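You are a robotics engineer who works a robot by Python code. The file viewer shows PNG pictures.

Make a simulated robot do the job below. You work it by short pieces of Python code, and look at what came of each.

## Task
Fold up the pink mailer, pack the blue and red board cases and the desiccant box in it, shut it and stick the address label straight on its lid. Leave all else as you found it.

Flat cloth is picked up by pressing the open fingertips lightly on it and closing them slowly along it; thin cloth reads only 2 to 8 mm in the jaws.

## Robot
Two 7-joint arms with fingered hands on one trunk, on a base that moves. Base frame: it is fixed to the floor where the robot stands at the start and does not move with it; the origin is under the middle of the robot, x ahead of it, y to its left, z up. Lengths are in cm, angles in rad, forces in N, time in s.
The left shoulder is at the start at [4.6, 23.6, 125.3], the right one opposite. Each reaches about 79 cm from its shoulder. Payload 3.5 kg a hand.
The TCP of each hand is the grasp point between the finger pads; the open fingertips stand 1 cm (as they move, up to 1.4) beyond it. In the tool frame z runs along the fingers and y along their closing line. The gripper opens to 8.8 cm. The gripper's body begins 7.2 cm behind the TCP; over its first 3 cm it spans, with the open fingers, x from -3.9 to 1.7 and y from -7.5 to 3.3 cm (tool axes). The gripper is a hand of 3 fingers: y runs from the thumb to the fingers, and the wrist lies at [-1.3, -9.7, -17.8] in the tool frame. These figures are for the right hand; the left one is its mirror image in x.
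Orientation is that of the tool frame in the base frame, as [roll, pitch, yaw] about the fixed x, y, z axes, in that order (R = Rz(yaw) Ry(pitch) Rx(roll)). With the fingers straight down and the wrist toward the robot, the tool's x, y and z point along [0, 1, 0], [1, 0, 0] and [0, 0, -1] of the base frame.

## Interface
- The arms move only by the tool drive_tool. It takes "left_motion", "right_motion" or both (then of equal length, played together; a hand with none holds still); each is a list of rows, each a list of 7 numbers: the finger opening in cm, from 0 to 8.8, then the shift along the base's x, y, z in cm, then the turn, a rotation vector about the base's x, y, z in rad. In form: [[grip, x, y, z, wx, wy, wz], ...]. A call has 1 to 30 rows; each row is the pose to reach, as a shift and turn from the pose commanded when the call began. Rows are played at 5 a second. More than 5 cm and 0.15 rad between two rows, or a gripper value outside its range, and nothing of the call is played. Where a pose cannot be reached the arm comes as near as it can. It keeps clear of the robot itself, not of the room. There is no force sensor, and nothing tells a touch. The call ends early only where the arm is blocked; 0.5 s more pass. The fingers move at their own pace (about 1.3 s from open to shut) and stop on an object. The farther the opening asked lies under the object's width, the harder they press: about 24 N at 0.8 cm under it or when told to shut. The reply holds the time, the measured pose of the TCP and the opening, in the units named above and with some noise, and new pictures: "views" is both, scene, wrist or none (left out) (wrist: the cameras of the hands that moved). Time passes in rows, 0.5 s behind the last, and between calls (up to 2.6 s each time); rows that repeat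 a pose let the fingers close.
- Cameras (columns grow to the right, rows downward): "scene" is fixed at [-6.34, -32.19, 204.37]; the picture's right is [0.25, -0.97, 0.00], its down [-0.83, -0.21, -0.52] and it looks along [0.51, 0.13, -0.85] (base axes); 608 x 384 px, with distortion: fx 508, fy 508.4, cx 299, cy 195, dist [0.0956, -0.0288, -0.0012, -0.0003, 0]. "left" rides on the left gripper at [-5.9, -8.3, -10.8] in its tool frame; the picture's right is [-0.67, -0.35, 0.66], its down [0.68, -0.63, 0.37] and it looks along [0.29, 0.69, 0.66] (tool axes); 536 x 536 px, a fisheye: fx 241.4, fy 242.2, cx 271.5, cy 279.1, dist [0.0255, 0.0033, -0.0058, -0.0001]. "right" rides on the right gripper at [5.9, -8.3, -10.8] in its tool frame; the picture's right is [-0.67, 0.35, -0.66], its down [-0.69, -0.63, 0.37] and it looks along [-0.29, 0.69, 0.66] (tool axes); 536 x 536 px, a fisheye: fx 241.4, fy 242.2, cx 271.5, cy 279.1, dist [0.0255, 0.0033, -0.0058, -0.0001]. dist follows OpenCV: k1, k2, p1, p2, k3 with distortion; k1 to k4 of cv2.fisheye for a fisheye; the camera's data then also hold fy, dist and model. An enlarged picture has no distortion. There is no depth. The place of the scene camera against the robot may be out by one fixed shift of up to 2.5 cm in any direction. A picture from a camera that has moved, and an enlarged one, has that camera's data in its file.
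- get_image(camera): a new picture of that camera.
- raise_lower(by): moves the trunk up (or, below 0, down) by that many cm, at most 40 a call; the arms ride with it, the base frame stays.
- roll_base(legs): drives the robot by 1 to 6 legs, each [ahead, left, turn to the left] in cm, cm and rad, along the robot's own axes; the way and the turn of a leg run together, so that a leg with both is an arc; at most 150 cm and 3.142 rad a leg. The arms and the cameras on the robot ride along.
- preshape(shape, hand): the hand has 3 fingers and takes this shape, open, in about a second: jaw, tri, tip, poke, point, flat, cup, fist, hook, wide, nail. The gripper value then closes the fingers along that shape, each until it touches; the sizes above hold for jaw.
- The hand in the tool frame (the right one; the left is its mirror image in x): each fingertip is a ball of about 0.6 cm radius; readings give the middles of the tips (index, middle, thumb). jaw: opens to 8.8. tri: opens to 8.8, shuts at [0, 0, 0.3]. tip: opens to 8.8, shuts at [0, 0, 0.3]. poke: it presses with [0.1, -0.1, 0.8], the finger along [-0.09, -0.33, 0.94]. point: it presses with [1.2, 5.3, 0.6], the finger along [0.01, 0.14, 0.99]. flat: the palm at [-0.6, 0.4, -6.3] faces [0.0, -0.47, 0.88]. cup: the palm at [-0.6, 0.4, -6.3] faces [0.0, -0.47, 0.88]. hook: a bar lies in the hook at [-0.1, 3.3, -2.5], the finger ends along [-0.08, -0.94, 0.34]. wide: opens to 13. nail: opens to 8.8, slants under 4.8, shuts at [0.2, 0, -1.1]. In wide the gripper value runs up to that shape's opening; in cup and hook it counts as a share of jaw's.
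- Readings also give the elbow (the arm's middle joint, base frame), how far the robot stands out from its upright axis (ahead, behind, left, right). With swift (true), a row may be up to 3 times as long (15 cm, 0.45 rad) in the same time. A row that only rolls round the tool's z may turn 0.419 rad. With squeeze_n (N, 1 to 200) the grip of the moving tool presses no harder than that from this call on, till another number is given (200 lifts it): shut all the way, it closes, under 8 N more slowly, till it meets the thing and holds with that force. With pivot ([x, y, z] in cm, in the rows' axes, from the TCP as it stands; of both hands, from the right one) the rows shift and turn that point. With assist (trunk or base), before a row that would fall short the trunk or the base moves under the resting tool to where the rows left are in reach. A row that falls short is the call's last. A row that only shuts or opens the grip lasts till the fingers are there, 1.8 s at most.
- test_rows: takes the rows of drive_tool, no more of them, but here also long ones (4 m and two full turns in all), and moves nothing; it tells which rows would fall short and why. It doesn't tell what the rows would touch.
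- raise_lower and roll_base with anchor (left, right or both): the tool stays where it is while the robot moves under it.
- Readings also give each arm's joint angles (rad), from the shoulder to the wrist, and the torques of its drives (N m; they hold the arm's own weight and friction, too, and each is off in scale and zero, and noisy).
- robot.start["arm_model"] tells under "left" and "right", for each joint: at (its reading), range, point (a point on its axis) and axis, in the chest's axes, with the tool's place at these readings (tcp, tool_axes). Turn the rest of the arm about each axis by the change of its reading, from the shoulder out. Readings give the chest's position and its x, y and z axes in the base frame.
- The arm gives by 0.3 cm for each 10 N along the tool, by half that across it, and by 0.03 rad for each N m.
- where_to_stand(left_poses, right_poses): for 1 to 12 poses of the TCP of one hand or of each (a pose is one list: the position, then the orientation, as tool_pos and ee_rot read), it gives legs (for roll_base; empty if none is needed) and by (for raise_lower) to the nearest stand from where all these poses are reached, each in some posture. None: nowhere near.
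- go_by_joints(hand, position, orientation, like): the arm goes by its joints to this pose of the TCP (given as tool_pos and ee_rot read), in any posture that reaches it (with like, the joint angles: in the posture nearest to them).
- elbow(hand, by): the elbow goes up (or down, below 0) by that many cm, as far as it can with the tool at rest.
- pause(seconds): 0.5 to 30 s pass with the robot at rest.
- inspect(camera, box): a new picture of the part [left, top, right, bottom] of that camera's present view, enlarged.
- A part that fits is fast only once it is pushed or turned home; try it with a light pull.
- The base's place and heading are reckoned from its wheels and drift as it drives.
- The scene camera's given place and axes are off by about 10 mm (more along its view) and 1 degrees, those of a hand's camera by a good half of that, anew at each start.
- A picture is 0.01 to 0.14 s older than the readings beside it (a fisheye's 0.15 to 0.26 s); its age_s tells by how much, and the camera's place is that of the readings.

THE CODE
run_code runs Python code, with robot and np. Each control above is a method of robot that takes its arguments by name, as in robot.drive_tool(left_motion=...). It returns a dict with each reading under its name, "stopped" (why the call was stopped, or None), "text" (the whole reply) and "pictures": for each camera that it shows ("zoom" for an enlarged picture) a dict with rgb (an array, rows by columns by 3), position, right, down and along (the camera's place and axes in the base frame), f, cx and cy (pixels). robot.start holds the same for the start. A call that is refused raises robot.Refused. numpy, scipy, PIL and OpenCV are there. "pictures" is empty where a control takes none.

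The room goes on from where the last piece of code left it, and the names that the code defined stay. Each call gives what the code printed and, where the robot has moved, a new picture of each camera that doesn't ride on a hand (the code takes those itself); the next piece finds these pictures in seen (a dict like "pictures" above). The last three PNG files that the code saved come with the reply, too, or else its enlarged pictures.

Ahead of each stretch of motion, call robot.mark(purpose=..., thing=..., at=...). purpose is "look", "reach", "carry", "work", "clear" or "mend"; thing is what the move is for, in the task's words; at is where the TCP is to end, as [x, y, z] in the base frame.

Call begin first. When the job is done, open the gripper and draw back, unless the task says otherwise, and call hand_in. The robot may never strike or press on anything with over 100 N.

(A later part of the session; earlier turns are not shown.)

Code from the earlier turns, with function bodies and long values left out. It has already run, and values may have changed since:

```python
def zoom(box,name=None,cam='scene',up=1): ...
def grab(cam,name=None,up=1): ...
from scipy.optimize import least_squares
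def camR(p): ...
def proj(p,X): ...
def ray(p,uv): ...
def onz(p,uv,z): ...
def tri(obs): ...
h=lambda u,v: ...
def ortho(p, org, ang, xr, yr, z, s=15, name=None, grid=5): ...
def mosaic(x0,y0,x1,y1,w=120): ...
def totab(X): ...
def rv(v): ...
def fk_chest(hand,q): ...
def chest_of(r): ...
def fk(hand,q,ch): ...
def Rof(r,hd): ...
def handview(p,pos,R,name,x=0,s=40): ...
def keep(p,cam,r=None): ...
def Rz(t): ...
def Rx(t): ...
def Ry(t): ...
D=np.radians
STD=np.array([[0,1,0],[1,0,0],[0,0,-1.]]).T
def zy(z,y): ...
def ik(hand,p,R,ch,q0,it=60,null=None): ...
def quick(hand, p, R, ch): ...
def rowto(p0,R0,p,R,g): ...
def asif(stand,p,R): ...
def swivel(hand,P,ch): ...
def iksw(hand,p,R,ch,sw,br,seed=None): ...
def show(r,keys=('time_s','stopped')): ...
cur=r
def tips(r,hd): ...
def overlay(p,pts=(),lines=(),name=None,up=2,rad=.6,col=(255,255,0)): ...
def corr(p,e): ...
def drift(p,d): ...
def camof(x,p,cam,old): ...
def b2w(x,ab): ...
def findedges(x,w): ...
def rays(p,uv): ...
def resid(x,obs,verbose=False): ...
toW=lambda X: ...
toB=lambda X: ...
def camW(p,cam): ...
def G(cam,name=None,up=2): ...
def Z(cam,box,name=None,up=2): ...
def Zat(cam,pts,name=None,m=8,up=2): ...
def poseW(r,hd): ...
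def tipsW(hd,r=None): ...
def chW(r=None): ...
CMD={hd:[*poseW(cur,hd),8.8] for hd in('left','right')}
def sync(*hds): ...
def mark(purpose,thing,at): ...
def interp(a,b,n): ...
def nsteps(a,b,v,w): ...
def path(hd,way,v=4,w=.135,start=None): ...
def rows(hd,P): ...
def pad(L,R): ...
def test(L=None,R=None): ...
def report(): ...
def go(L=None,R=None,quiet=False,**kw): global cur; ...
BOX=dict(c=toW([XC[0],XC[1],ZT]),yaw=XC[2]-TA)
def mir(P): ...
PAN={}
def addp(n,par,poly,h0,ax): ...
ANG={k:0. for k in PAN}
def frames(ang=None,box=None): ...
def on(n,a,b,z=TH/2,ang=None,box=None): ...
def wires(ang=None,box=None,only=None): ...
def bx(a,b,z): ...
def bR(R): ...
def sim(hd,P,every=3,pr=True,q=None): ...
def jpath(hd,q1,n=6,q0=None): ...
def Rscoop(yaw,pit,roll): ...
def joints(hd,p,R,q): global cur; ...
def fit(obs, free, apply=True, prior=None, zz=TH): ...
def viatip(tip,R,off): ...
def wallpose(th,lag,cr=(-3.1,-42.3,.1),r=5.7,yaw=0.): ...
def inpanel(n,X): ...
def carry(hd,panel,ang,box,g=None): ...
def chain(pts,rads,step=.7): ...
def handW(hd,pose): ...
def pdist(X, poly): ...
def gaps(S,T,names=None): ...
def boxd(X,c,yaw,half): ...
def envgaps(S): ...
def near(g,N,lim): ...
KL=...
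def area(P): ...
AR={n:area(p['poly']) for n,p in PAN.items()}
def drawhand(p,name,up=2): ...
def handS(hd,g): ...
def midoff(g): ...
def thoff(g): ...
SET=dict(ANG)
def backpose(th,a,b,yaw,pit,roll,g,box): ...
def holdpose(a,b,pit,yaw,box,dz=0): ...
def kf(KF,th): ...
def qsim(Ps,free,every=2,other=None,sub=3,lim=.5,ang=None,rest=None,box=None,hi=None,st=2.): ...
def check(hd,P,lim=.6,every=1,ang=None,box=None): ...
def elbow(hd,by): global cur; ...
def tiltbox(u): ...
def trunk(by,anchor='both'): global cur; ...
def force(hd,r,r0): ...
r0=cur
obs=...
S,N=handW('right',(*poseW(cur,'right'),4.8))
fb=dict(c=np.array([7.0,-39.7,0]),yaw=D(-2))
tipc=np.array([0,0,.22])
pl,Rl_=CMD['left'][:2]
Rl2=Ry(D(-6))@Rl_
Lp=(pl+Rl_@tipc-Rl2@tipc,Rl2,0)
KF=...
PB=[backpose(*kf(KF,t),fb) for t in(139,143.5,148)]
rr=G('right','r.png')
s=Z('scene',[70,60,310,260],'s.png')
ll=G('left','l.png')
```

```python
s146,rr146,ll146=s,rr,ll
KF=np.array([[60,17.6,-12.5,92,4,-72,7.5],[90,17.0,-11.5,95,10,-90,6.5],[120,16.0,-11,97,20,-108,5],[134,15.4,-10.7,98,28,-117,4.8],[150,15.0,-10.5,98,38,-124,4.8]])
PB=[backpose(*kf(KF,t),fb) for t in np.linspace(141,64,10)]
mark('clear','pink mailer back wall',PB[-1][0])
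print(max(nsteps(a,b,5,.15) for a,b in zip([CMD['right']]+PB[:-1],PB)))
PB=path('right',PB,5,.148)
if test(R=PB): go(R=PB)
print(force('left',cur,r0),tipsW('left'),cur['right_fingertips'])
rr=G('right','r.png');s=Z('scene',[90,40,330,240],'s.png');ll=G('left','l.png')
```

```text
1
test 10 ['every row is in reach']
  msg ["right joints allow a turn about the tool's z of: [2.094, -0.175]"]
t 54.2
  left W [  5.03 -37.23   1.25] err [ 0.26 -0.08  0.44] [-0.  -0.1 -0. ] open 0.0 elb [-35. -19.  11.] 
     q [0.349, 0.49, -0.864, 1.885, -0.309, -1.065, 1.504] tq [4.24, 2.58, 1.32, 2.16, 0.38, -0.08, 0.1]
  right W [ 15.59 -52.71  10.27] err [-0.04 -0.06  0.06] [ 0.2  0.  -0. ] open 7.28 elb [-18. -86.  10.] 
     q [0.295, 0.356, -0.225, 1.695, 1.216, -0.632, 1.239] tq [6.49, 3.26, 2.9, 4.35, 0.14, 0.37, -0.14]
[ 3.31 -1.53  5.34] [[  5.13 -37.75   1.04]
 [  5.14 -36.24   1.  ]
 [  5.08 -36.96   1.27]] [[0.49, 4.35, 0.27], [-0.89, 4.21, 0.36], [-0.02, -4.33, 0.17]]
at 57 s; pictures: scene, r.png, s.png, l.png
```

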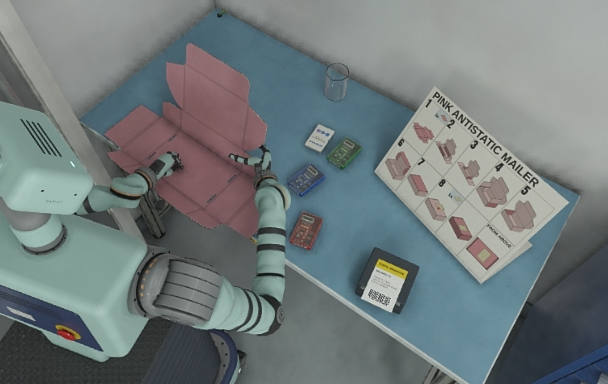

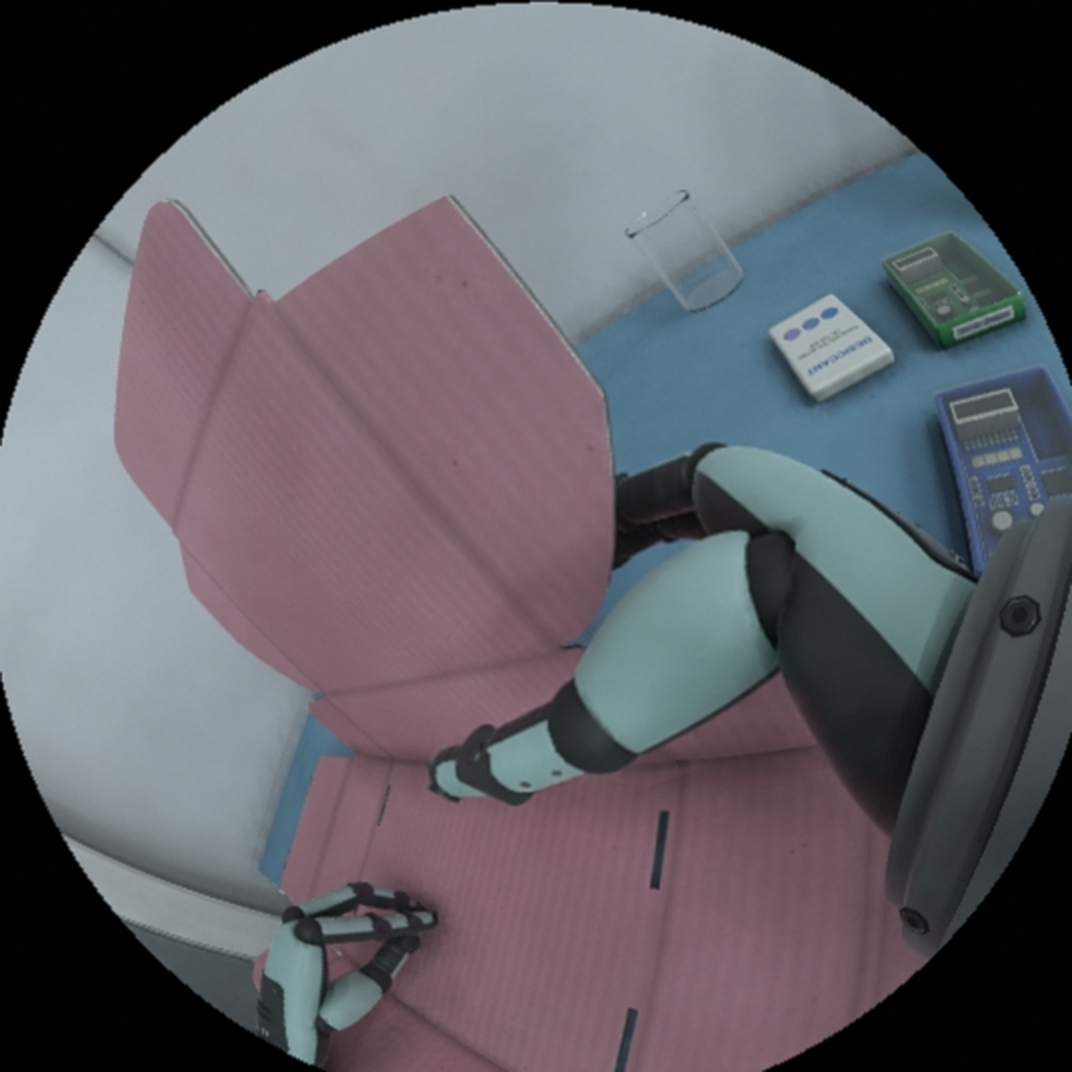

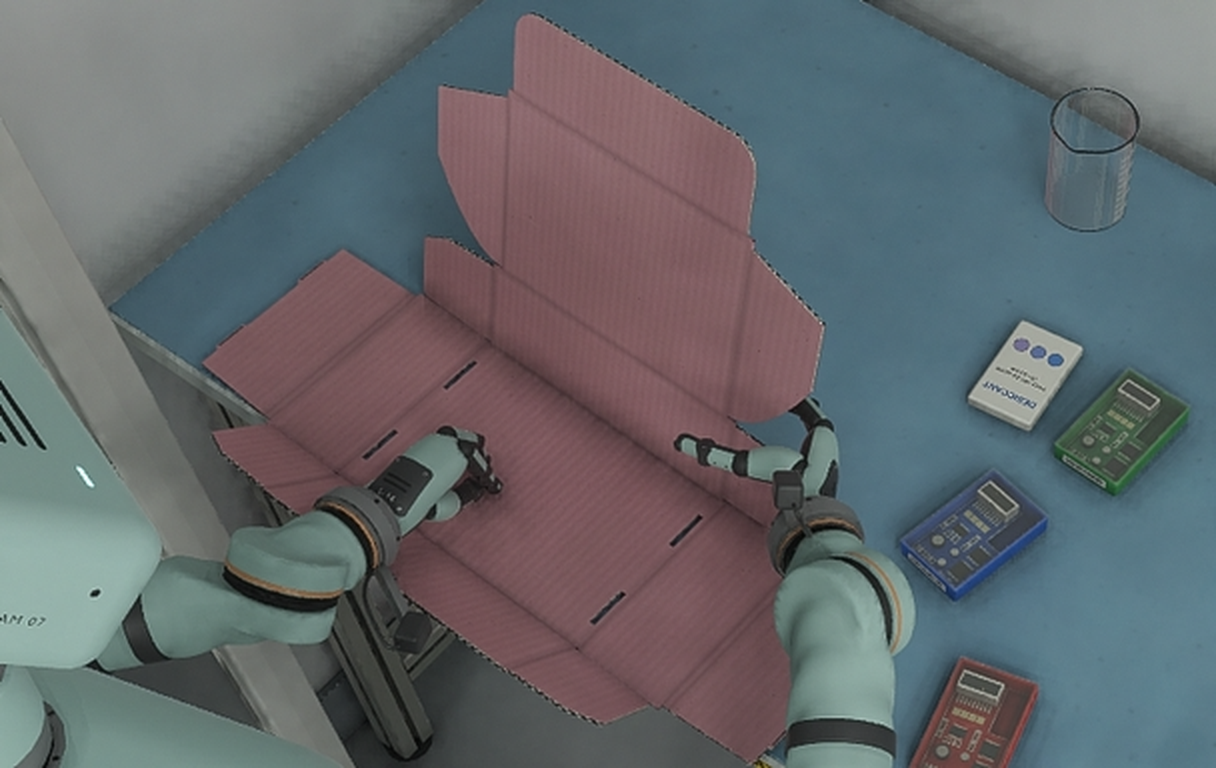

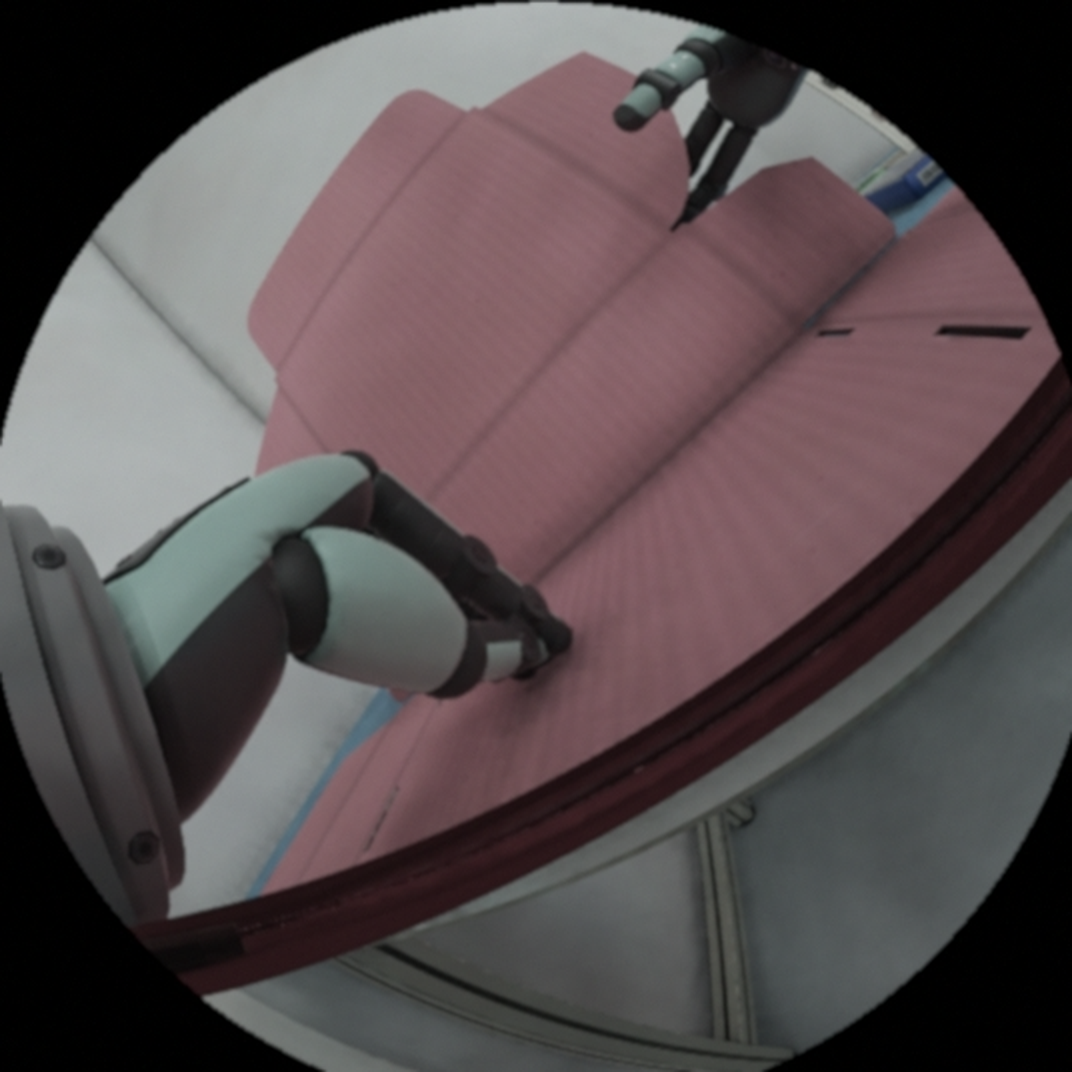

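```python
ANG.update(B=143,lid=-5,F=40)
obs=[(s146,(699,516),'wR',28.55,-18.33,0),(s146,(317,252),'wL',28.55,18.33,0),(s146,(500,274),'lid',15.95,11.5,0),(s146,(418,174),'iL',7.52,28.72),(s146,(279,289),'iL',-7.52,28.72),(s146,(961,542),'iR',7.52,-28.72),(s146,(669,547),'base',-5.95,-11.95),
(rr146,(372,62),'wR',28.55,-18.33),(rr146,(684,515),'wR',22.75,-18.33),(rr146,(598,607),'lid',15.95,-11.5),(rr146,(449,778),'base',-2.65,-11.95),(rr146,(346,814),'base',-5.95,-11.95),(ll146,(752,220),'lid',15.95,-11.5),(ll146,(940,330),'base',-2.65,-11.95),(ll146,(1027,332),'base',-5.95,-11.95)]
fit(obs,['n','l','yaw','B','lid','wR'],apply=False)
ANG.update(B=70,lid=0,F=40,wR=0)
obs=[(s,(824,324),'wR',28.55,-18.33),(s,(440,87),'wL',28.55,18.33),(s,(729,417),'lid',15.95,-11.5),(s,(499,266),'lid',15.95,11.5),(s,(343,250),'iL',7.52,28.72),(s,(203,363),'iL',-7.52,28.72),(s,(213,431),'eFL',-14.05,20.05),(s,(475,362),'base',5.95,11.95),(s,(700,516),'base',5.95,-11.95),(s,(593,623),'base',-5.95,-11.95),(s,(753,762),'iR',-7.52,-28.72),(s,(425,238),'eBL',14.05,20.05),(s,(602,724),'eFR',-14.05,-20.05),
(rr,(448,196),'wR',28.55,-18.33),(rr,(603,392),'wR',22.75,-18.33),(rr,(327,696),'lid',15.95,11.5),(rr,(262,290),'lid',31.5,-11.5),(rr,(665,811),'base',5.95,-11.95),(rr,(655,888),'base',2.65,-11.95),(rr,(633,1009),'base',-2.65,-11.95),(rr,(320,756),'iL',7.52,28.72),(rr,(561,648),'lid',15.95,-11.5),
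(ll,(671,230),'lid',15.95,-11.5),(ll,(811,157),'eBR',14.05,-20.05),(ll,(584,52),'wR',28.55,-18.33),(ll,(476,107),'lid',31.5,-11.5),(ll,(940,330),'base',-2.65,-11.95),(ll,(1027,332),'base',-5.95,-11.95)]
fit(obs,['n','l','yaw','F','B','lid','wR','eBR','eBL'])
print(inpanel('lid',tipsW('right')))
```

```text
{'n': 7.0, 'l': -39.7, 'yaw': -2.0, 'B': 138.9, 'lid': 4.3, 'wR': -2.1}
res [0.08 0.03 0.69 0.09 0.15 0.51 0.19 0.13 0.16 0.83 0.19 0.24 0.52 0.28 0.29]
{'n': 7.1, 'l': -39.6, 'yaw': -2.3, 'F': 40.1, 'B': 73.2, 'lid': 0.0, 'wR': 0.4, 'eBR': 0.5, 'eBL': -0.2}
res [0.27 0.18 0.11 0.33 0.1  0.08 0.12 0.12 0.31 0.16 0.48 0.14 0.32 0.36 0.11 0.28 0.24 0.08 0.13 0.25 0.1  0.17 0.38 0.05 0.12 0.27 0.34 0.36]
[[ 18.7  -12.34  -2.08]
 [ 17.32 -12.38  -1.97]
 [ 18.02 -12.7    6.58]]
at 57 s; pictures: none, as the robot has not moved
```

```python
def qsim(Ps,free,every=2,other=None,sub=3,lim=.5,ang=None,rest=None,box=None,hi=None,st=2.5,extra=None):
    hd,P,p0=Ps;A=dict(ang or ANG);A0=dict(rest or SET);prev=p0;k=np.array([KL[n]*.7 for n in free]);hi=hi or {};mx={n:A[n] for n in free}
    for i,pose in enumerate(P):
        for ps in interp(prev,pose,sub):
            S,N=handW(hd,ps)
            if other: S2,N2=handW(*other);SS=np.r_[S,S2]
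            else: SS=S
            g=gaps(SS,frames(A,box));names=[n for n,d in g.items() if d.min()<3 and n!='base']
            if names: SS=SS[np.min([g[n] for n in names],0)<4]
            def res(v):
                T=frames({**A,**dict(zip(free,v))},box)
                pen=[np.minimum(d,0)*8 for d in gaps(SS,T,names).values()] if names else []
                U=sum(AR[n][0]*4.4e-4*(T[n][0]@AR[n][1]+T[n][1])[2] for n in PAN)
                return np.concatenate([np.sqrt(k)*D(v-np.array([A0[n] for n in free])),[np.sqrt(2*(U+5))],[2*max(0,x-hi.get(n,400)) for n,x in zip(free,v)],np.minimum(v,0)*.5]+pen+([extra(T)] if extra else []))
            for it in range(8):
                v0=np.array([A[n] for n in free],float)
                v=least_squares(res,v0,bounds=(v0-st,v0+st),max_nfev=8).x
                for n,x in zip(free,v): A[n]=x;A0[n]=max(A0[n],x-max(46,.47*x));mx[n]=max(mx[n],x)
                if np.abs(v-v0).max()<st*.3: break
        prev=pose
        if i%every==every-1 or i==len(P)-1:
            T=frames(A,box);t=near(gaps(S,T),N,lim)+' | '+near(envgaps(S),N,1.2)
            if other:
                dd=np.linalg.norm(S[:,None,:3]-S2[None,:,:3],axis=-1)-S[:,3,None]-S2[None,:,3]
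                t+=' | hands %.1f | other: '%dd.min()+near({n:d for n,d in gaps(S2,T).items() if n!='base'},N2,.5)
            print(i,' '.join('%s=%d'%(n,A[n]) for n in free),'|',t)
    print('max',{n:int(mx[n]) for n in free},'set',{n:int(A0[n]) for n in free})
    return A,A0
SET={k:-40. for k in PAN};SET.update(F=54.,B=79.)
ANG.update(wR=0,eBR=0,eBL=0)
def earpose(e,th,d,hh,R,g,wall,off=None):
    sa=1 if e[1]=='B' else -1;sb=1 if e[2]=='L' else -1
    o=(midoff(g)+[.7,0,0]) if off is None else off
    return on(e,sa*(8.17+hh),sb*(12.28+d),-.65,{e:th,e[1]:wall})-R@o,R,g
Re=bR(Rscoop(90,48,-90))
p0=tuple(CMD['right'])
pre=earpose('eBR',-14,6.2,4,Re,6,73)
way=[(p0[0]+[.3,-5.5,.3],bR(Rscoop(92,15,-78)),7.5,3),(pre[0]+[.8,-2.2,2],bR(Rscoop(90,38,-88)),6.5,3),pre]
way+=[earpose('eBR',t,5.6,3.3,Re,6,w) for t,w in zip((10,35,60,85,110,130,148,163),(75,77,76,73,70,67,64,62))]
PE=path('right',way,3,.14);print(len(PE))
A,A0=qsim(('right',PE,p0),['B','eBR','wR'],other=('left',(*poseW(cur,'left'),0)),sub=4,every=1)
test(R=PE)
```

```text
16
0 B=73 eBR=0 wR=0 |  |  | hands 17.1 | other: F/cam -0.7
1 B=73 eBR=0 wR=0 |  |  | hands 19.5 | other: F/cam -0.7
2 B=73 eBR=0 wR=0 |  |  | hands 19.8 | other: F/cam -0.7
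3 B=73 eBR=0 wR=0 |  |  | hands 20.2 | other: F/cam -0.7
4 B=73 eBR=0 wR=0 |  |  | hands 20.6 | other: F/cam -0.7
5 B=73 eBR=0 wR=0 |  |  | hands 21.2 | other: F/cam -0.7
6 B=73 eBR=0 wR=0 |  |  | hands 20.1 | other: F/cam -0.7
7 B=73 eBR=0 wR=0 |  |  | hands 19.1 | other: F/cam -0.7
8 B=89 eBR=1 wR=0 | eBR/index -0.0 |  | hands 18.3 | other: F/cam -0.7
9 B=88 eBR=31 wR=0 | eBR/index -0.0 |  | hands 16.0 | other: F/cam -0.7
10 B=80 eBR=63 wR=0 | eBR/index -0.0 |  | hands 13.6 | other: F/cam -0.7
11 B=73 eBR=89 wR=0 | eBR/index -0.0 |  | hands 11.6 | other: F/cam -0.7
12 B=68 eBR=113 wR=0 | eBR/index -0.0 |  | hands 10.6 | other: F/cam -0.7
13 B=64 eBR=130 wR=0 | eBR/index -0.0 |  | hands 9.1 | other: F/cam -0.7
14 B=60 eBR=146 wR=0 | eBR/index -0.0 |  | hands 8.0 | other: F/cam -0.7
15 B=57 eBR=160 wR=0 | eBR/middle -0.0 |  | hands 7.5 | other: F/cam -0.7
max {'B': 92, 'eBR': 160, 'wR': 0} set {'B': 79, 'eBR': 85, 'wR': -40}
test 16 ['every row is in reach']
at 60 s; pictures: scene
```

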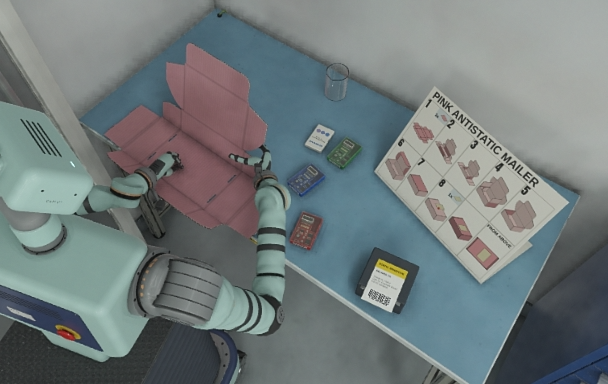

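```python
mark('work','pink mailer back right ear',PE[-1][0])
go(R=PE)
rr=G('right','r.png');s=Z('scene',[90,40,330,240],'s.png');ll=G('left','l.png')
```

```text
msg ["right joints allow a turn about the tool's z of: [0.524, -5.76]"]
t 64.5
  left W [  5.01 -37.22   1.25] err [ 0.24 -0.08  0.44] [-0.1 -0.2 -0. ] open 0.0 elb [-35. -19.  11.] 
     q [0.351, 0.49, -0.864, 1.885, -0.309, -1.065, 1.504] tq [4.02, 3.08, 1.27, 1.75, 0.39, -0.15, 0.03]
  right W [ 10.84 -46.92   4.22] err [-0.01  0.02 -0.24] [ 0.2 -0.   0.1] open 6.23 elb [-18. -80.   9.] 
     q [0.37, 0.22, -0.454, 1.808, 0.452, -1.175, 1.534] tq [6.85, 0.48, 1.89, 3.98, -0.1, 0.4, -0.12]
at 68 s; pictures: scene, r.png, s.png, l.png
```

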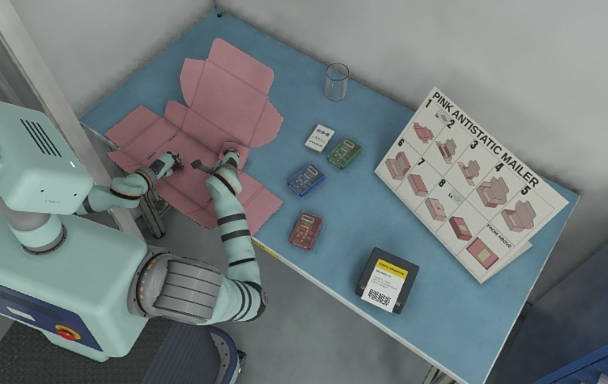

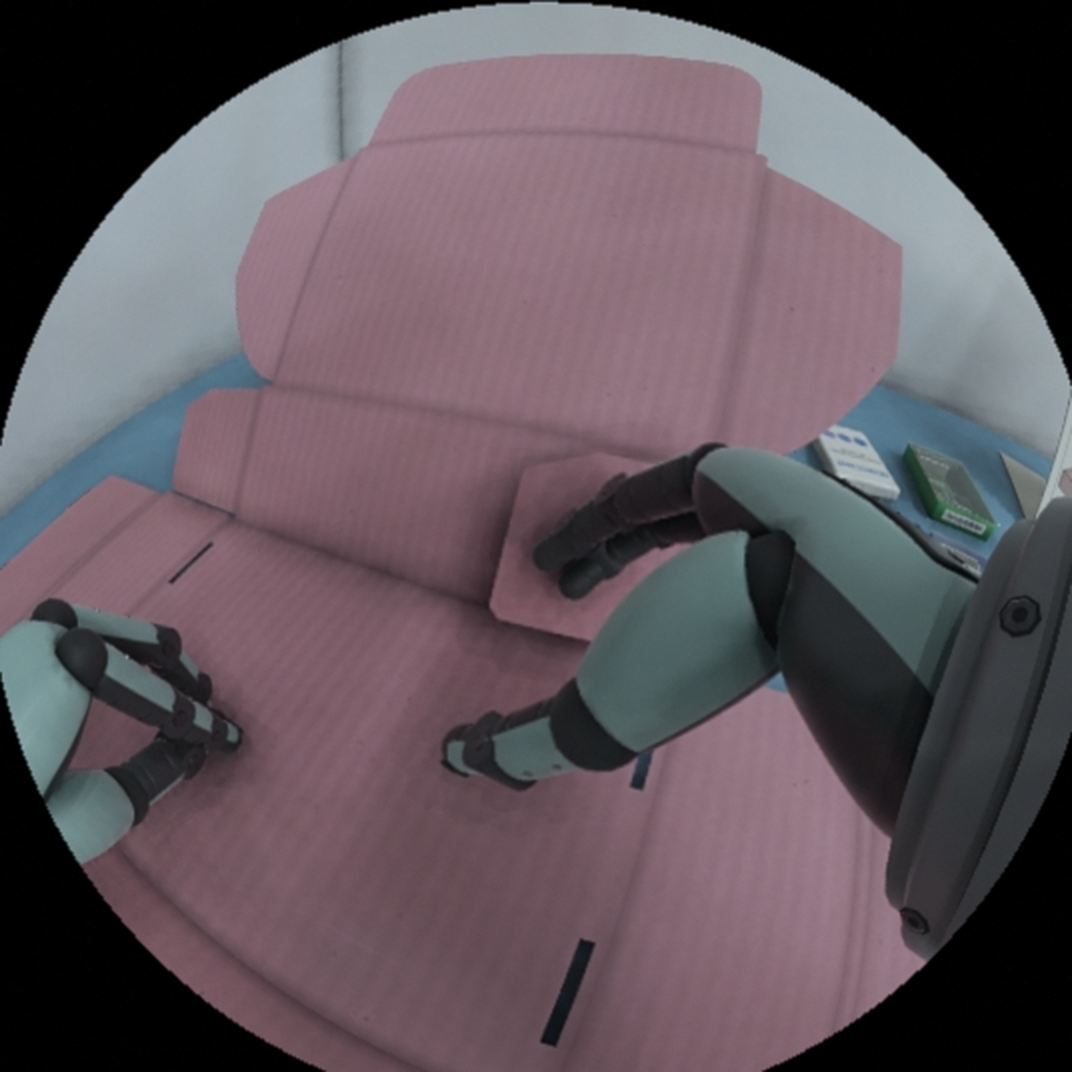

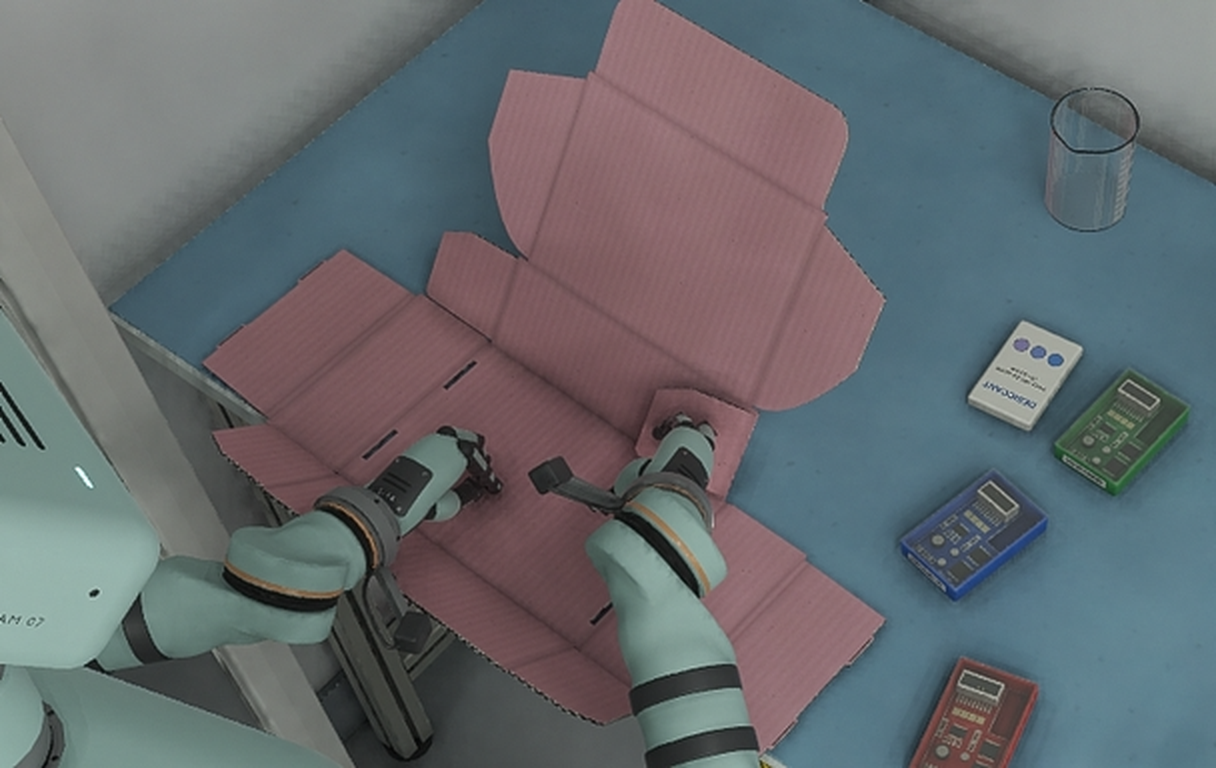

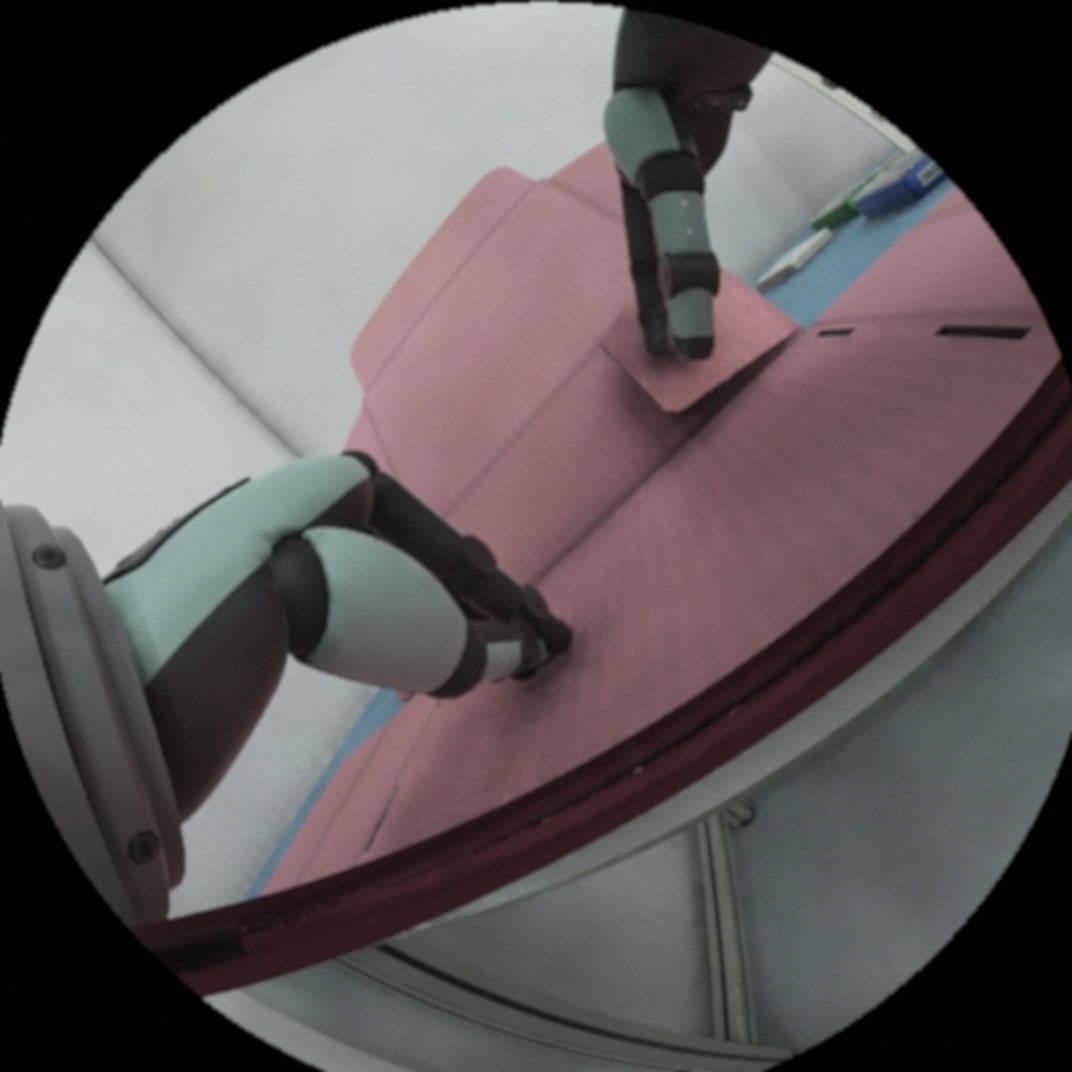

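```python
ANG.update(B=73,eBR=88)
p0=tuple(CMD['right'])
Rf0=bR(Ry(D(-28))@Rx(D(24))@STD);print(Rf0)
way=[earpose('eBR',135,6.0,3.6,Re,6,66),earpose('eBR',108,7.2,4.5,Re,6,71),(bx(-4.5,-14.5,8.5),bR(Rscoop(88,54,-92)),6,3)]
PR=path('right',way,3,.14)
PR+=path('right',[(bx(-12,-11,12),Rf0,6,3)],start=PR[-1])
pl,Rl_=CMD['left'][:2]
fb=dict(c=BOX['c']+[-1.5,0,0],yaw=BOX['yaw'])
Rh=Rz(D(-12))@Ry(D(-4))@STD
hp=Rz(fb['yaw'])@[4.3,4,0]+fb['c']+[0,0,1.04]
PL=[tuple(CMD['left'])]*0+path('left',[(pl+[-.1,0,.12],None,0),(pl+[-1.7,0,.12],None,0,.55),(pl+[-1.4,0,2.5],Ry(D(8))@Rl_,0),(hp+[-1,0,3.5],Rh,0,2.5),(hp+[0,0,1],Rh,0),(hp+[0,0,-.22],Rh,0)])
print(len(PR),len(PL));check('right',PR[2:],1.0);check('left',PL[4:],.8,ang={'F':53},box=fb);sim('left',PL,4);sim('right',PR,4);test(L=PL,R=PR)
```

```text
[[-0.15  0.88  0.45]
 [ 0.92 -0.04  0.39]
 [ 0.36  0.47 -0.81]]
10 12
   right 0 eBR/middle -0.8 
   right 1 eBR/middle -0.6 
   right 2 eBR/middle 0.6 
   left 0 base/thumb 0.7 F/cam 0.7 table/thumb 0.9
   left 7 base/thumb -0.3 table/thumb -0.1
  3 [ 0.31  0.51 -0.87  1.93 -0.33 -1.08  1.51] err 0.0 0.00 elb [-37. -19.  11.] wr [-15. -37.  10.]
  7 [ 0.57  0.57 -0.78  1.92  0.48 -1.3   1.16] err 0.0 0.00 elb [-29. -16.  15.] wr [ -8. -35.  19.]
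  11 [ 0.77  0.56 -0.84  1.61  0.82 -1.16  0.87] err 0.0 0.00 elb [-24. -16.  18.] wr [ -0. -32.  18.]
  3 [ 0.23  0.26 -0.44  2.08  0.5  -1.34  1.58] err 0.0 0.00 elb [-21. -83.   9.] wr [ -4. -63.  19.]
  7 [ 0.08  0.22 -0.7   2.37  0.07 -1.59  1.63] err 0.0 0.00 elb [-27. -83.   8.] wr [-15. -61.  22.]
  9 [ 0.07  0.19 -0.98  2.36 -0.36 -1.63  1.67] err 0.0 0.00 elb [-28. -82.   7.] wr [-22. -58.  21.]
test 12 ['every row is in reach']
at 70 s; pictures: scene
```

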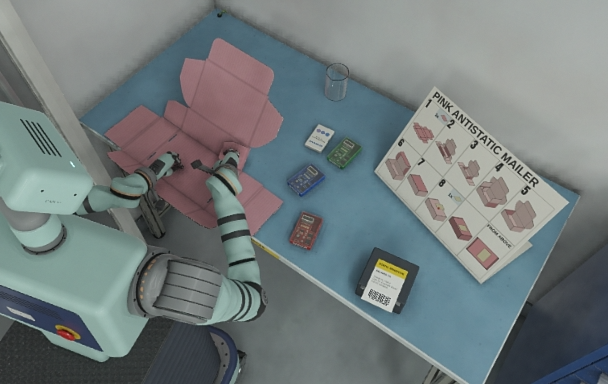

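```python
Rh=Rz(D(-5))@Ry(D(-6))@STD
hp=Rz(fb['yaw'])@[4.3,3,0]+fb['c']+[0,0,1.04]
mark('reach','pink mailer base',hp)
elbow('left',-3.5)
hold3=[tuple(CMD['left'])]*3
PL=path('left',[(pl+[-1.7,0,.12],None,0,.55),(pl+[-1.4,0,2.5],Ry(D(8))@Rl_,0),(hp+[-1,0,3.5],Rh,0,2.5),(hp+[0,0,1],Rh,0),(hp+[0,0,-.22],Rh,0)])
sim('left',PL,4)
if test(L=hold3+PL,R=PR): go(L=hold3+PL,R=PR)
print(tipsW('left'))
rr=G('right','r.png');s=Z('scene',[90,40,330,240],'s.png');ll=G('left','l.png')
```

```text
t 71.5 None
  left W [  5.05 -37.24   1.26] err [ 0.28 -0.1   0.45] [-0.1  0.  -0.1] open 0.0 elb [-39. -26.   8.] 
     q [0.166, 0.274, -0.616, 1.871, -0.33, -0.859, 1.093] tq [2.52, 0.65, 0.97, 1.32, 0.35, -0.38, 0.0]
  right W [ 10.82 -46.91   4.21] err [-0.03  0.02 -0.25] [ 0.2 -0.   0.1] open 6.23 elb [-18. -81.  10.] 
     q [0.37, 0.22, -0.454, 1.805, 0.452, -1.171, 1.532] tq [7.55, 0.17, 2.19, 3.91, -0.2, 0.43, -0.16]
  3 [ 0.11  0.29 -0.62  1.91 -0.36 -0.85  1.1 ] err 0.0 0.00 elb [-41. -25.   8.] wr [-15. -37.  10.]
  7 [ 0.43  0.28 -0.5   1.87  0.46 -1.4   0.84] err 0.0 0.00 elb [-31. -24.  11.] wr [ -6. -35.  19.]
  10 [ 0.55  0.26 -0.51  1.62  0.59 -1.35  0.74] err 0.0 0.00 elb [-27. -24.  12.] wr [ -1. -35.  17.]
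test 14 ['every row is in reach']
  msg ["left joints allow a turn about the tool's z of: [2.269, -0.873]", "right joints allow a turn about the tool's z of: [0.349, -3.316]"]
t 75.5
  left W [ 10.18 -36.85   1.25] err [ 0.15 -0.08  0.43] [-0.1 -0.3 -0. ] open 0.0 elb [-27. -24.  12.] 
     q [0.545, 0.251, -0.483, 1.642, 0.588, -1.372, 0.73] tq [4.02, 0.59, -0.88, 0.46, 1.02, -0.83, 0.01]
  right W [ -5.21 -49.94  11.67] err [ 0.12  0.16 -0.33] [-0.1  0.4 -0. ] open 6.22 elb [-28. -82.   8.] 
     q [0.07, 0.185, -0.984, 2.349, -0.36, -1.635, 1.677] tq [1.74, -3.08, 0.4, 4.01, -0.3, 0.13, -0.13]
[[ 10.07 -37.21   1.01]
 [ 10.6  -35.95   0.95]
 [ 10.39 -36.63   1.33]]
at 75 s; pictures: scene, r.png, s.png, l.png
```

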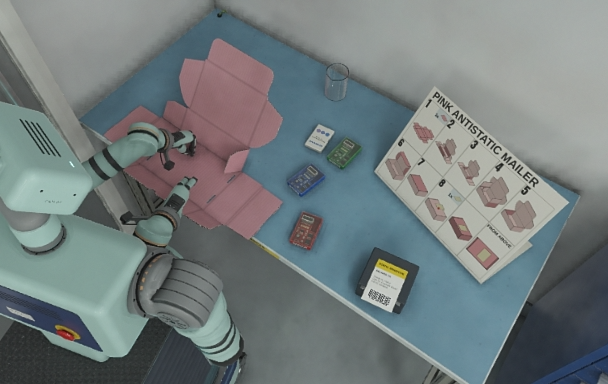

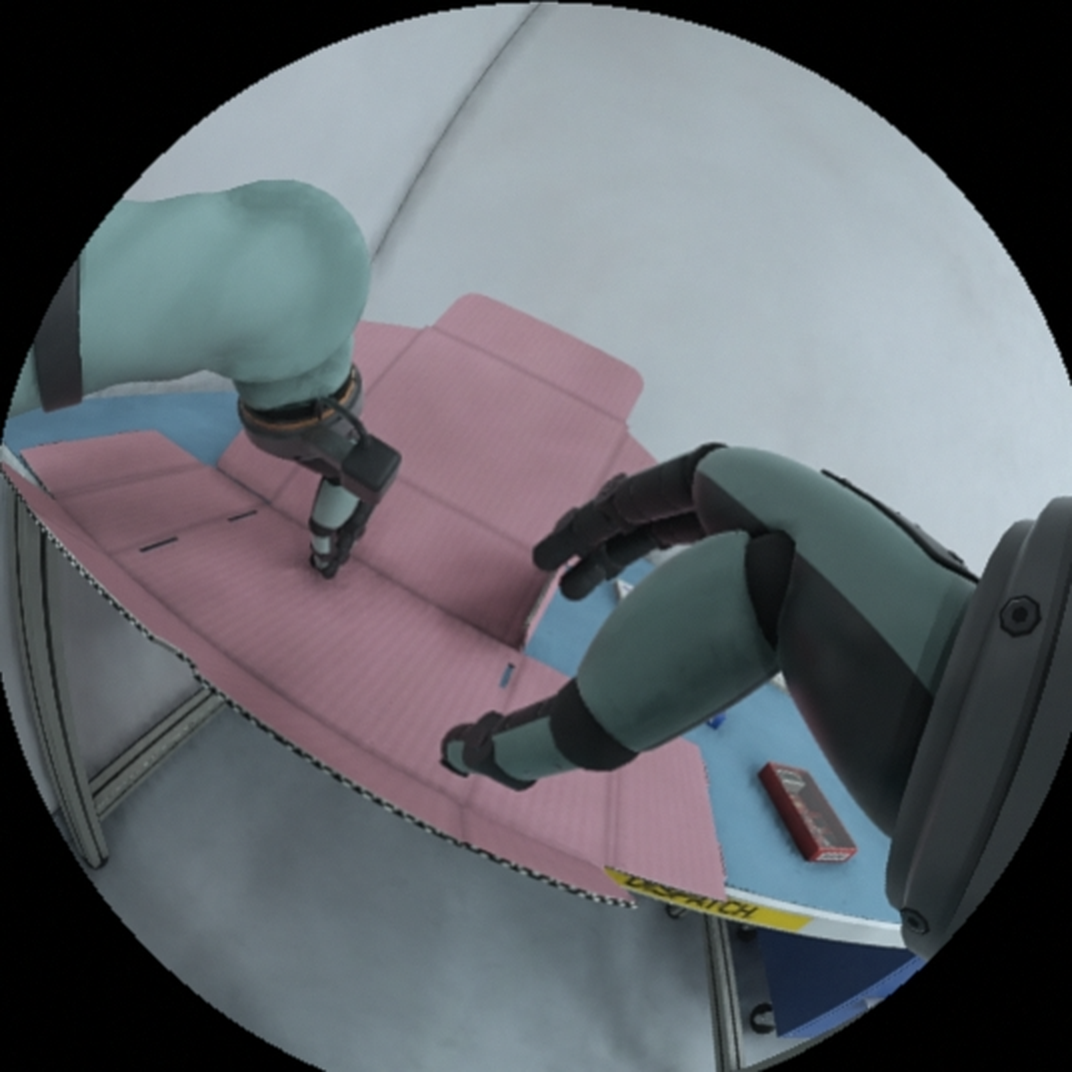

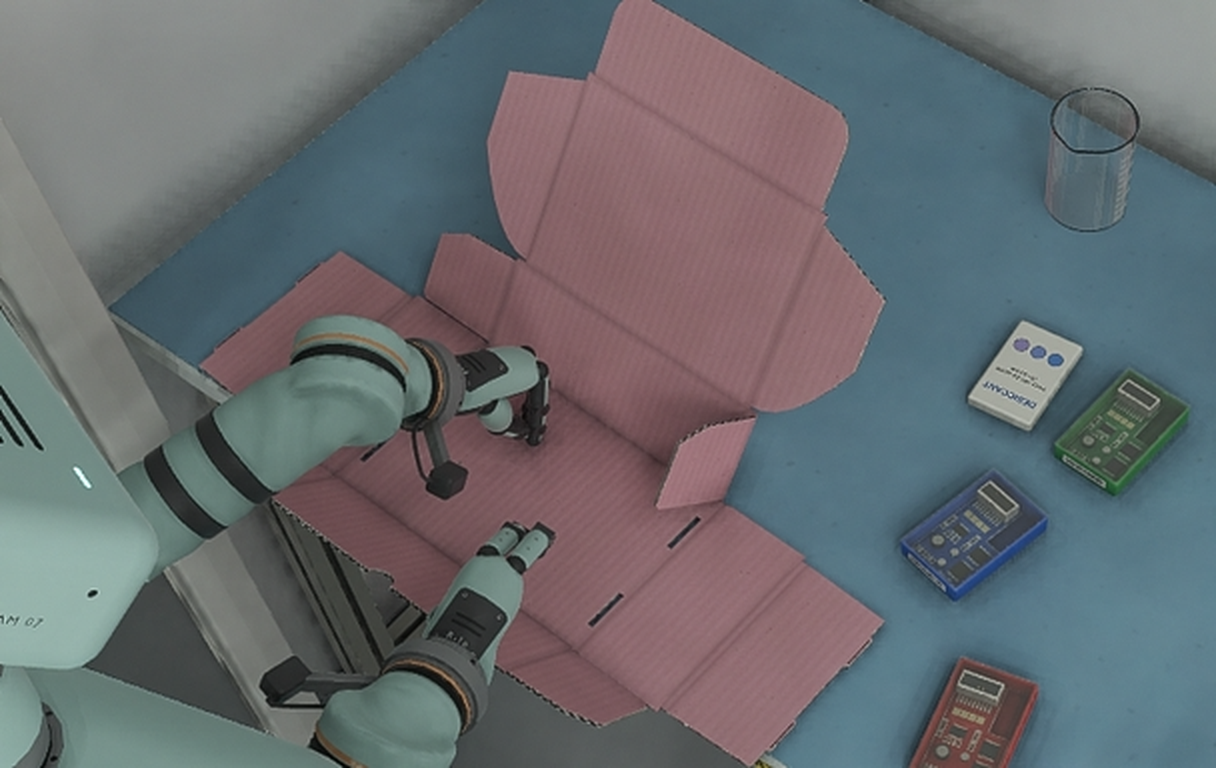

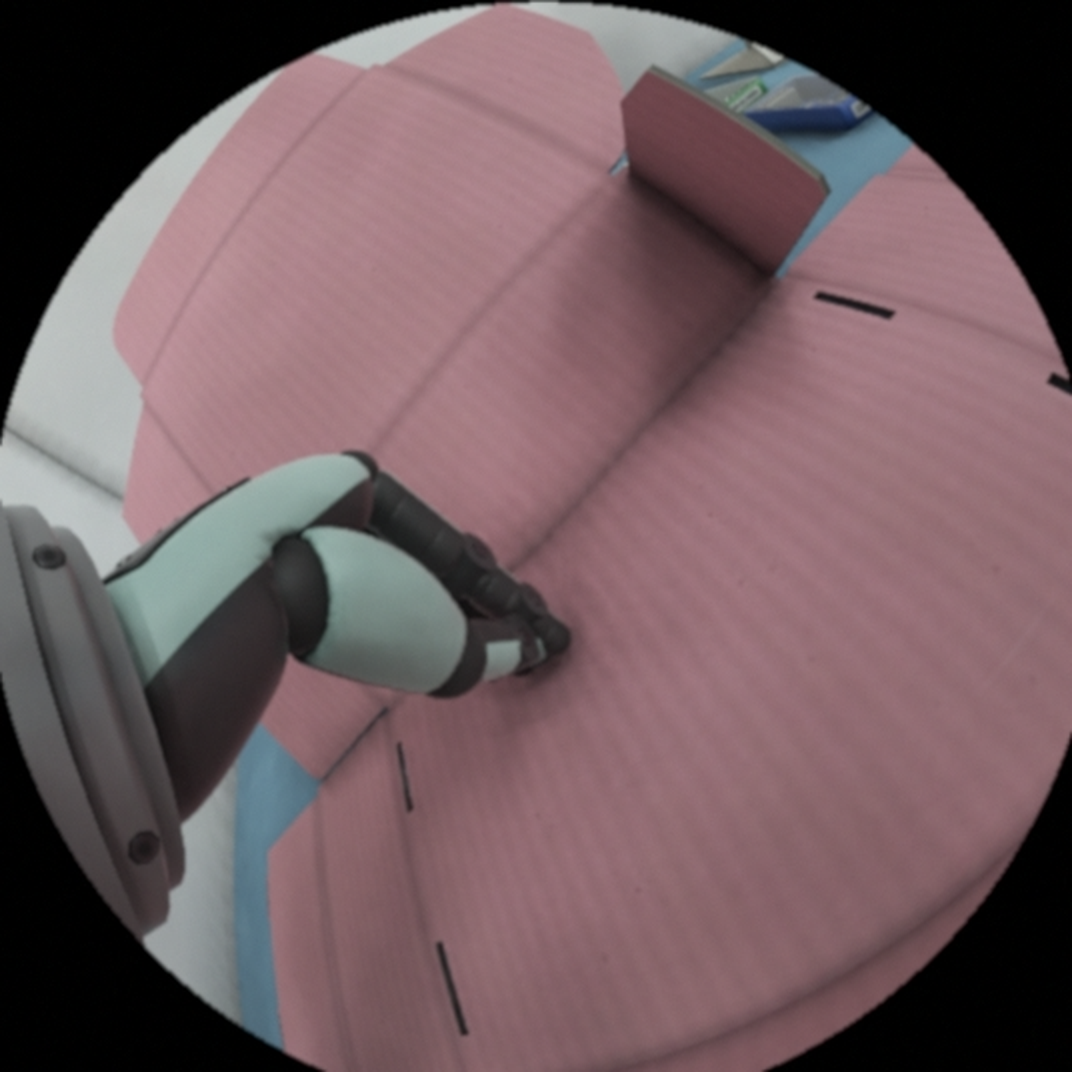

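```python
ANG.update(B=53,eBR=100,F=40)
obs=[(s,(886,299),'wR',28.55,-18.33),(s,(509,71),'wL',28.55,18.33),(s,(755,410),'lid',15.95,-11.5),(s,(526,260),'lid',15.95,11.5),(s,(341,252),'iL',7.52,28.72),(s,(698,518),'base',5.95,-11.95),(s,(591,625),'base',-5.95,-11.95),(s,(751,765),'iR',-7.52,-28.72),(s,(885,623),'iR',7.52,-28.72),(s,(443,234),'eBL',14.05,20.05),(s,(602,725),'eFR',-14.05,-20.05),(s,(656,503),'eBR',8.95,-20.05,0),(s,(679,441),'eBR',14.05,-20.05,0),
(rr,(637,904),'eFR',-14.05,-20.05),(rr,(724,899),'iR',-7.52,-28.72),(rr,(19,452),'iL',-7.52,28.72),(rr,(428,326),'lid',31.5,11.5),(rr,(141,550),'base',-5.95,11.95),(rr,(256,513),'base',5.95,11.95),(rr,(511,664),'base',5.95,-11.95),(rr,(463,841),'F',-15.8,-12.28),
(ll,(611,174),'lid',15.95,-11.5),(ll,(377,65),'lid',31.5,-11.5),(ll,(817,295),'base',5.95,-11.95),(ll,(892,315),'base',2.65,-11.95),(ll,(400,743),'base',5.95,11.95),(ll,(465,1033),'base',-5.95,11.95),(ll,(651,69),'eBR',14.05,-20.05),(ll,(823,180),'eBR',8.95,-20.05)]
fit(obs,['n','l','yaw','F','B','lid','eBR'])
print(on('iR',-7.52,-28.72),on('oR',-8.17,-20.45),inpanel('base',tipsW('left')))
```

```text
{'n': 6.8, 'l': -39.5, 'yaw': -2.4, 'F': 41.0, 'B': 52.1, 'lid': -0.3, 'eBR': 97.1}
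res [0.22 0.16 0.32 0.11 0.11 0.24 0.12 0.4  0.27 0.21 0.15 0.2  0.29 0.22 0.56 0.18 0.22 0.25 0.23 0.18 0.12 0.16 0.13 0.22 0.17 0.18 0.24 0.26 0.36]
[ -1.85 -67.91   0.08] [ -2.16 -59.62   0.08] [[3.12 2.44 1.01]
 [3.6  3.72 0.95]
 [3.42 3.04 1.33]]
at 75 s; pictures: none, as the robot has not moved
```

```python
SET.update(F=42.,B=66.,eBR=97.)
def fpose(th,r,pit,slant,g,b=-8.5,zz=-.7):
    R=bR(Ry(D(pit))@Rx(D(slant))@STD);return on('F',-8.17-r,b,zz,{'F':th})-R@thoff(g),R,g
p0=tuple(CMD['right'])
KF=np.array([[38,8.6,-28,24,6],[50,6.9,-28,24,6],[70,6.5,-22,23,5.5],[100,6.3,-12,22,5],[125,6.2,-5,22,5],[152,6.2,0,22,5]])
st_=fpose(*KF[0],zz=-.8)
PF=path('right',[(st_[0]+[-1,0,2.2],st_[1],6,3),st_]+[fpose(*kf(KF,t)) for t in(50,64,80,96,112,126,138,146,151)],3)
A,A0=qsim(('right',PF,p0),['F','eFR'],other=('left',(*poseW(cur,'left'),0)),sub=4,every=1,lim=1)
test(R=PF)
```

```text
0 F=40 eFR=0 |  |  | hands 4.6 | other: 
1 F=40 eFR=0 |  |  | hands 3.9 | other: 
2 F=40 eFR=0 | F/thumb 0.9 |  | hands 4.2 | other: 
3 F=49 eFR=0 | F/thumb -0.0 |  | hands 3.6 | other: 
4 F=62 eFR=0 | F/thumb -0.0 |  | hands 3.6 | other: 
5 F=78 eFR=0 | F/thumb -0.0 |  | hands 4.1 | other: 
6 F=94 eFR=0 | F/thumb -0.0 |  | hands 4.7 | other: 
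7 F=110 eFR=0 | F/thumb -0.0 |  | hands 4.4 | other: 
8 F=124 eFR=0 | F/thumb -0.0 |  | hands 4.7 | other: 
9 F=136 eFR=0 | F/thumb -0.0 eBR/middle 0.6 |  | hands 4.7 | other: 
10 F=144 eFR=0 | F/thumb -0.1 eBR/middle -0.1 |  | hands 4.0 | other: 
11 F=149 eFR=0 | F/thumb -0.1 eBR/middle -0.4 |  | hands 3.6 | other: 
max {'F': 149, 'eFR': 0} set {'F': 79, 'eFR': -40}
test 12 ['every row is in reach']
at 75 s; pictures: scene
```

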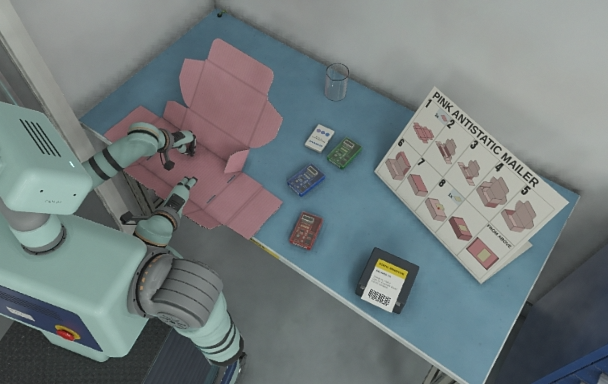

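```python
KF=np.array([[38,8.6,-28,24,6],[50,6.9,-28,24,6],[70,6.5,-22,22,5.5],[100,6.3,-14,20,4.5],[125,6.2,-8,18,3.5],[152,6.2,-4,17,3.3]])
PF=path('right',[(st_[0]+[-1,0,2.2],st_[1],6,3),st_]+[fpose(*kf(KF,t)) for t in(50,64,80,96,112,126,138,146,150)],3)
check('right',PF[-2:],1,ang={'F':148})
mark('work','pink mailer front wall',PF[-1][0])
if test(R=PF): go(R=PF)
r148=G('right','r1.png');s148=Z('scene',[90,100,290,260],'s1.png')
PF2=path('right',[fpose(*kf(KF,t)) for t in(136,118,100,84,70)],3)
mark('clear','pink mailer front wall',PF2[-1][0])
go(R=PF2)
rr=G('right','r.png');s=Z('scene',[90,100,290,260],'s.png');ll=G('left')
```

```text
right 0 F/thumb 0.3 eBR/middle 0.9 
   right 1 F/thumb -0.1 eBR/middle 0.6 
test 12 ['every row is in reach']
  msg ["right joints allow a turn about the tool's z of: [0.349, -1.571]"]
t 78.4
  left W [ 10.21 -36.86   1.28] err [ 0.18 -0.08  0.46] [-0.1 -0.3 -0.1] open 0.0 elb [-28. -25.  12.] 
     q [0.545, 0.251, -0.485, 1.637, 0.586, -1.365, 0.728] tq [4.61, 1.16, 0.21, 0.43, 0.41, -1.03, -0.01]
  right W [  5.28 -47.96   4.62] err [-0.31  0.07  0.36] [ 0.3  0.4 -0.1] open 3.71 elb [-16. -79.  10.] 
     q [0.447, 0.188, -0.674, 1.944, 0.403, -1.834, 1.792] tq [4.53, 1.66, 2.3, 0.84, -0.4, -0.69, -0.39]
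  msg ["right joints allow a turn about the tool's z of: [0.524, -3.665]"]
t 79.8
  left W [ 10.25 -36.84   1.26] err [ 0.22 -0.07  0.44] [-0. -0. -0.] open 0.0 elb [-28. -25.  12.] 
     q [0.543, 0.251, -0.485, 1.641, 0.586, -1.368, 0.73] tq [5.09, 1.17, -0.52, 0.67, 0.23, -0.89, -0.04]
  right W [ -1.61 -47.63   7.48] err [-0.04  0.12  0.1 ] [-0.   0.2 -0.1] open 5.47 elb [-19. -82.   9.] 
     q [0.354, 0.283, -1.025, 2.157, -0.042, -1.826, 2.018] tq [4.64, -2.1, 2.3, 3.69, -0.33, 0.09, -0.16]
at 80 s; pictures: scene, s1.png, r.png, s.png
```

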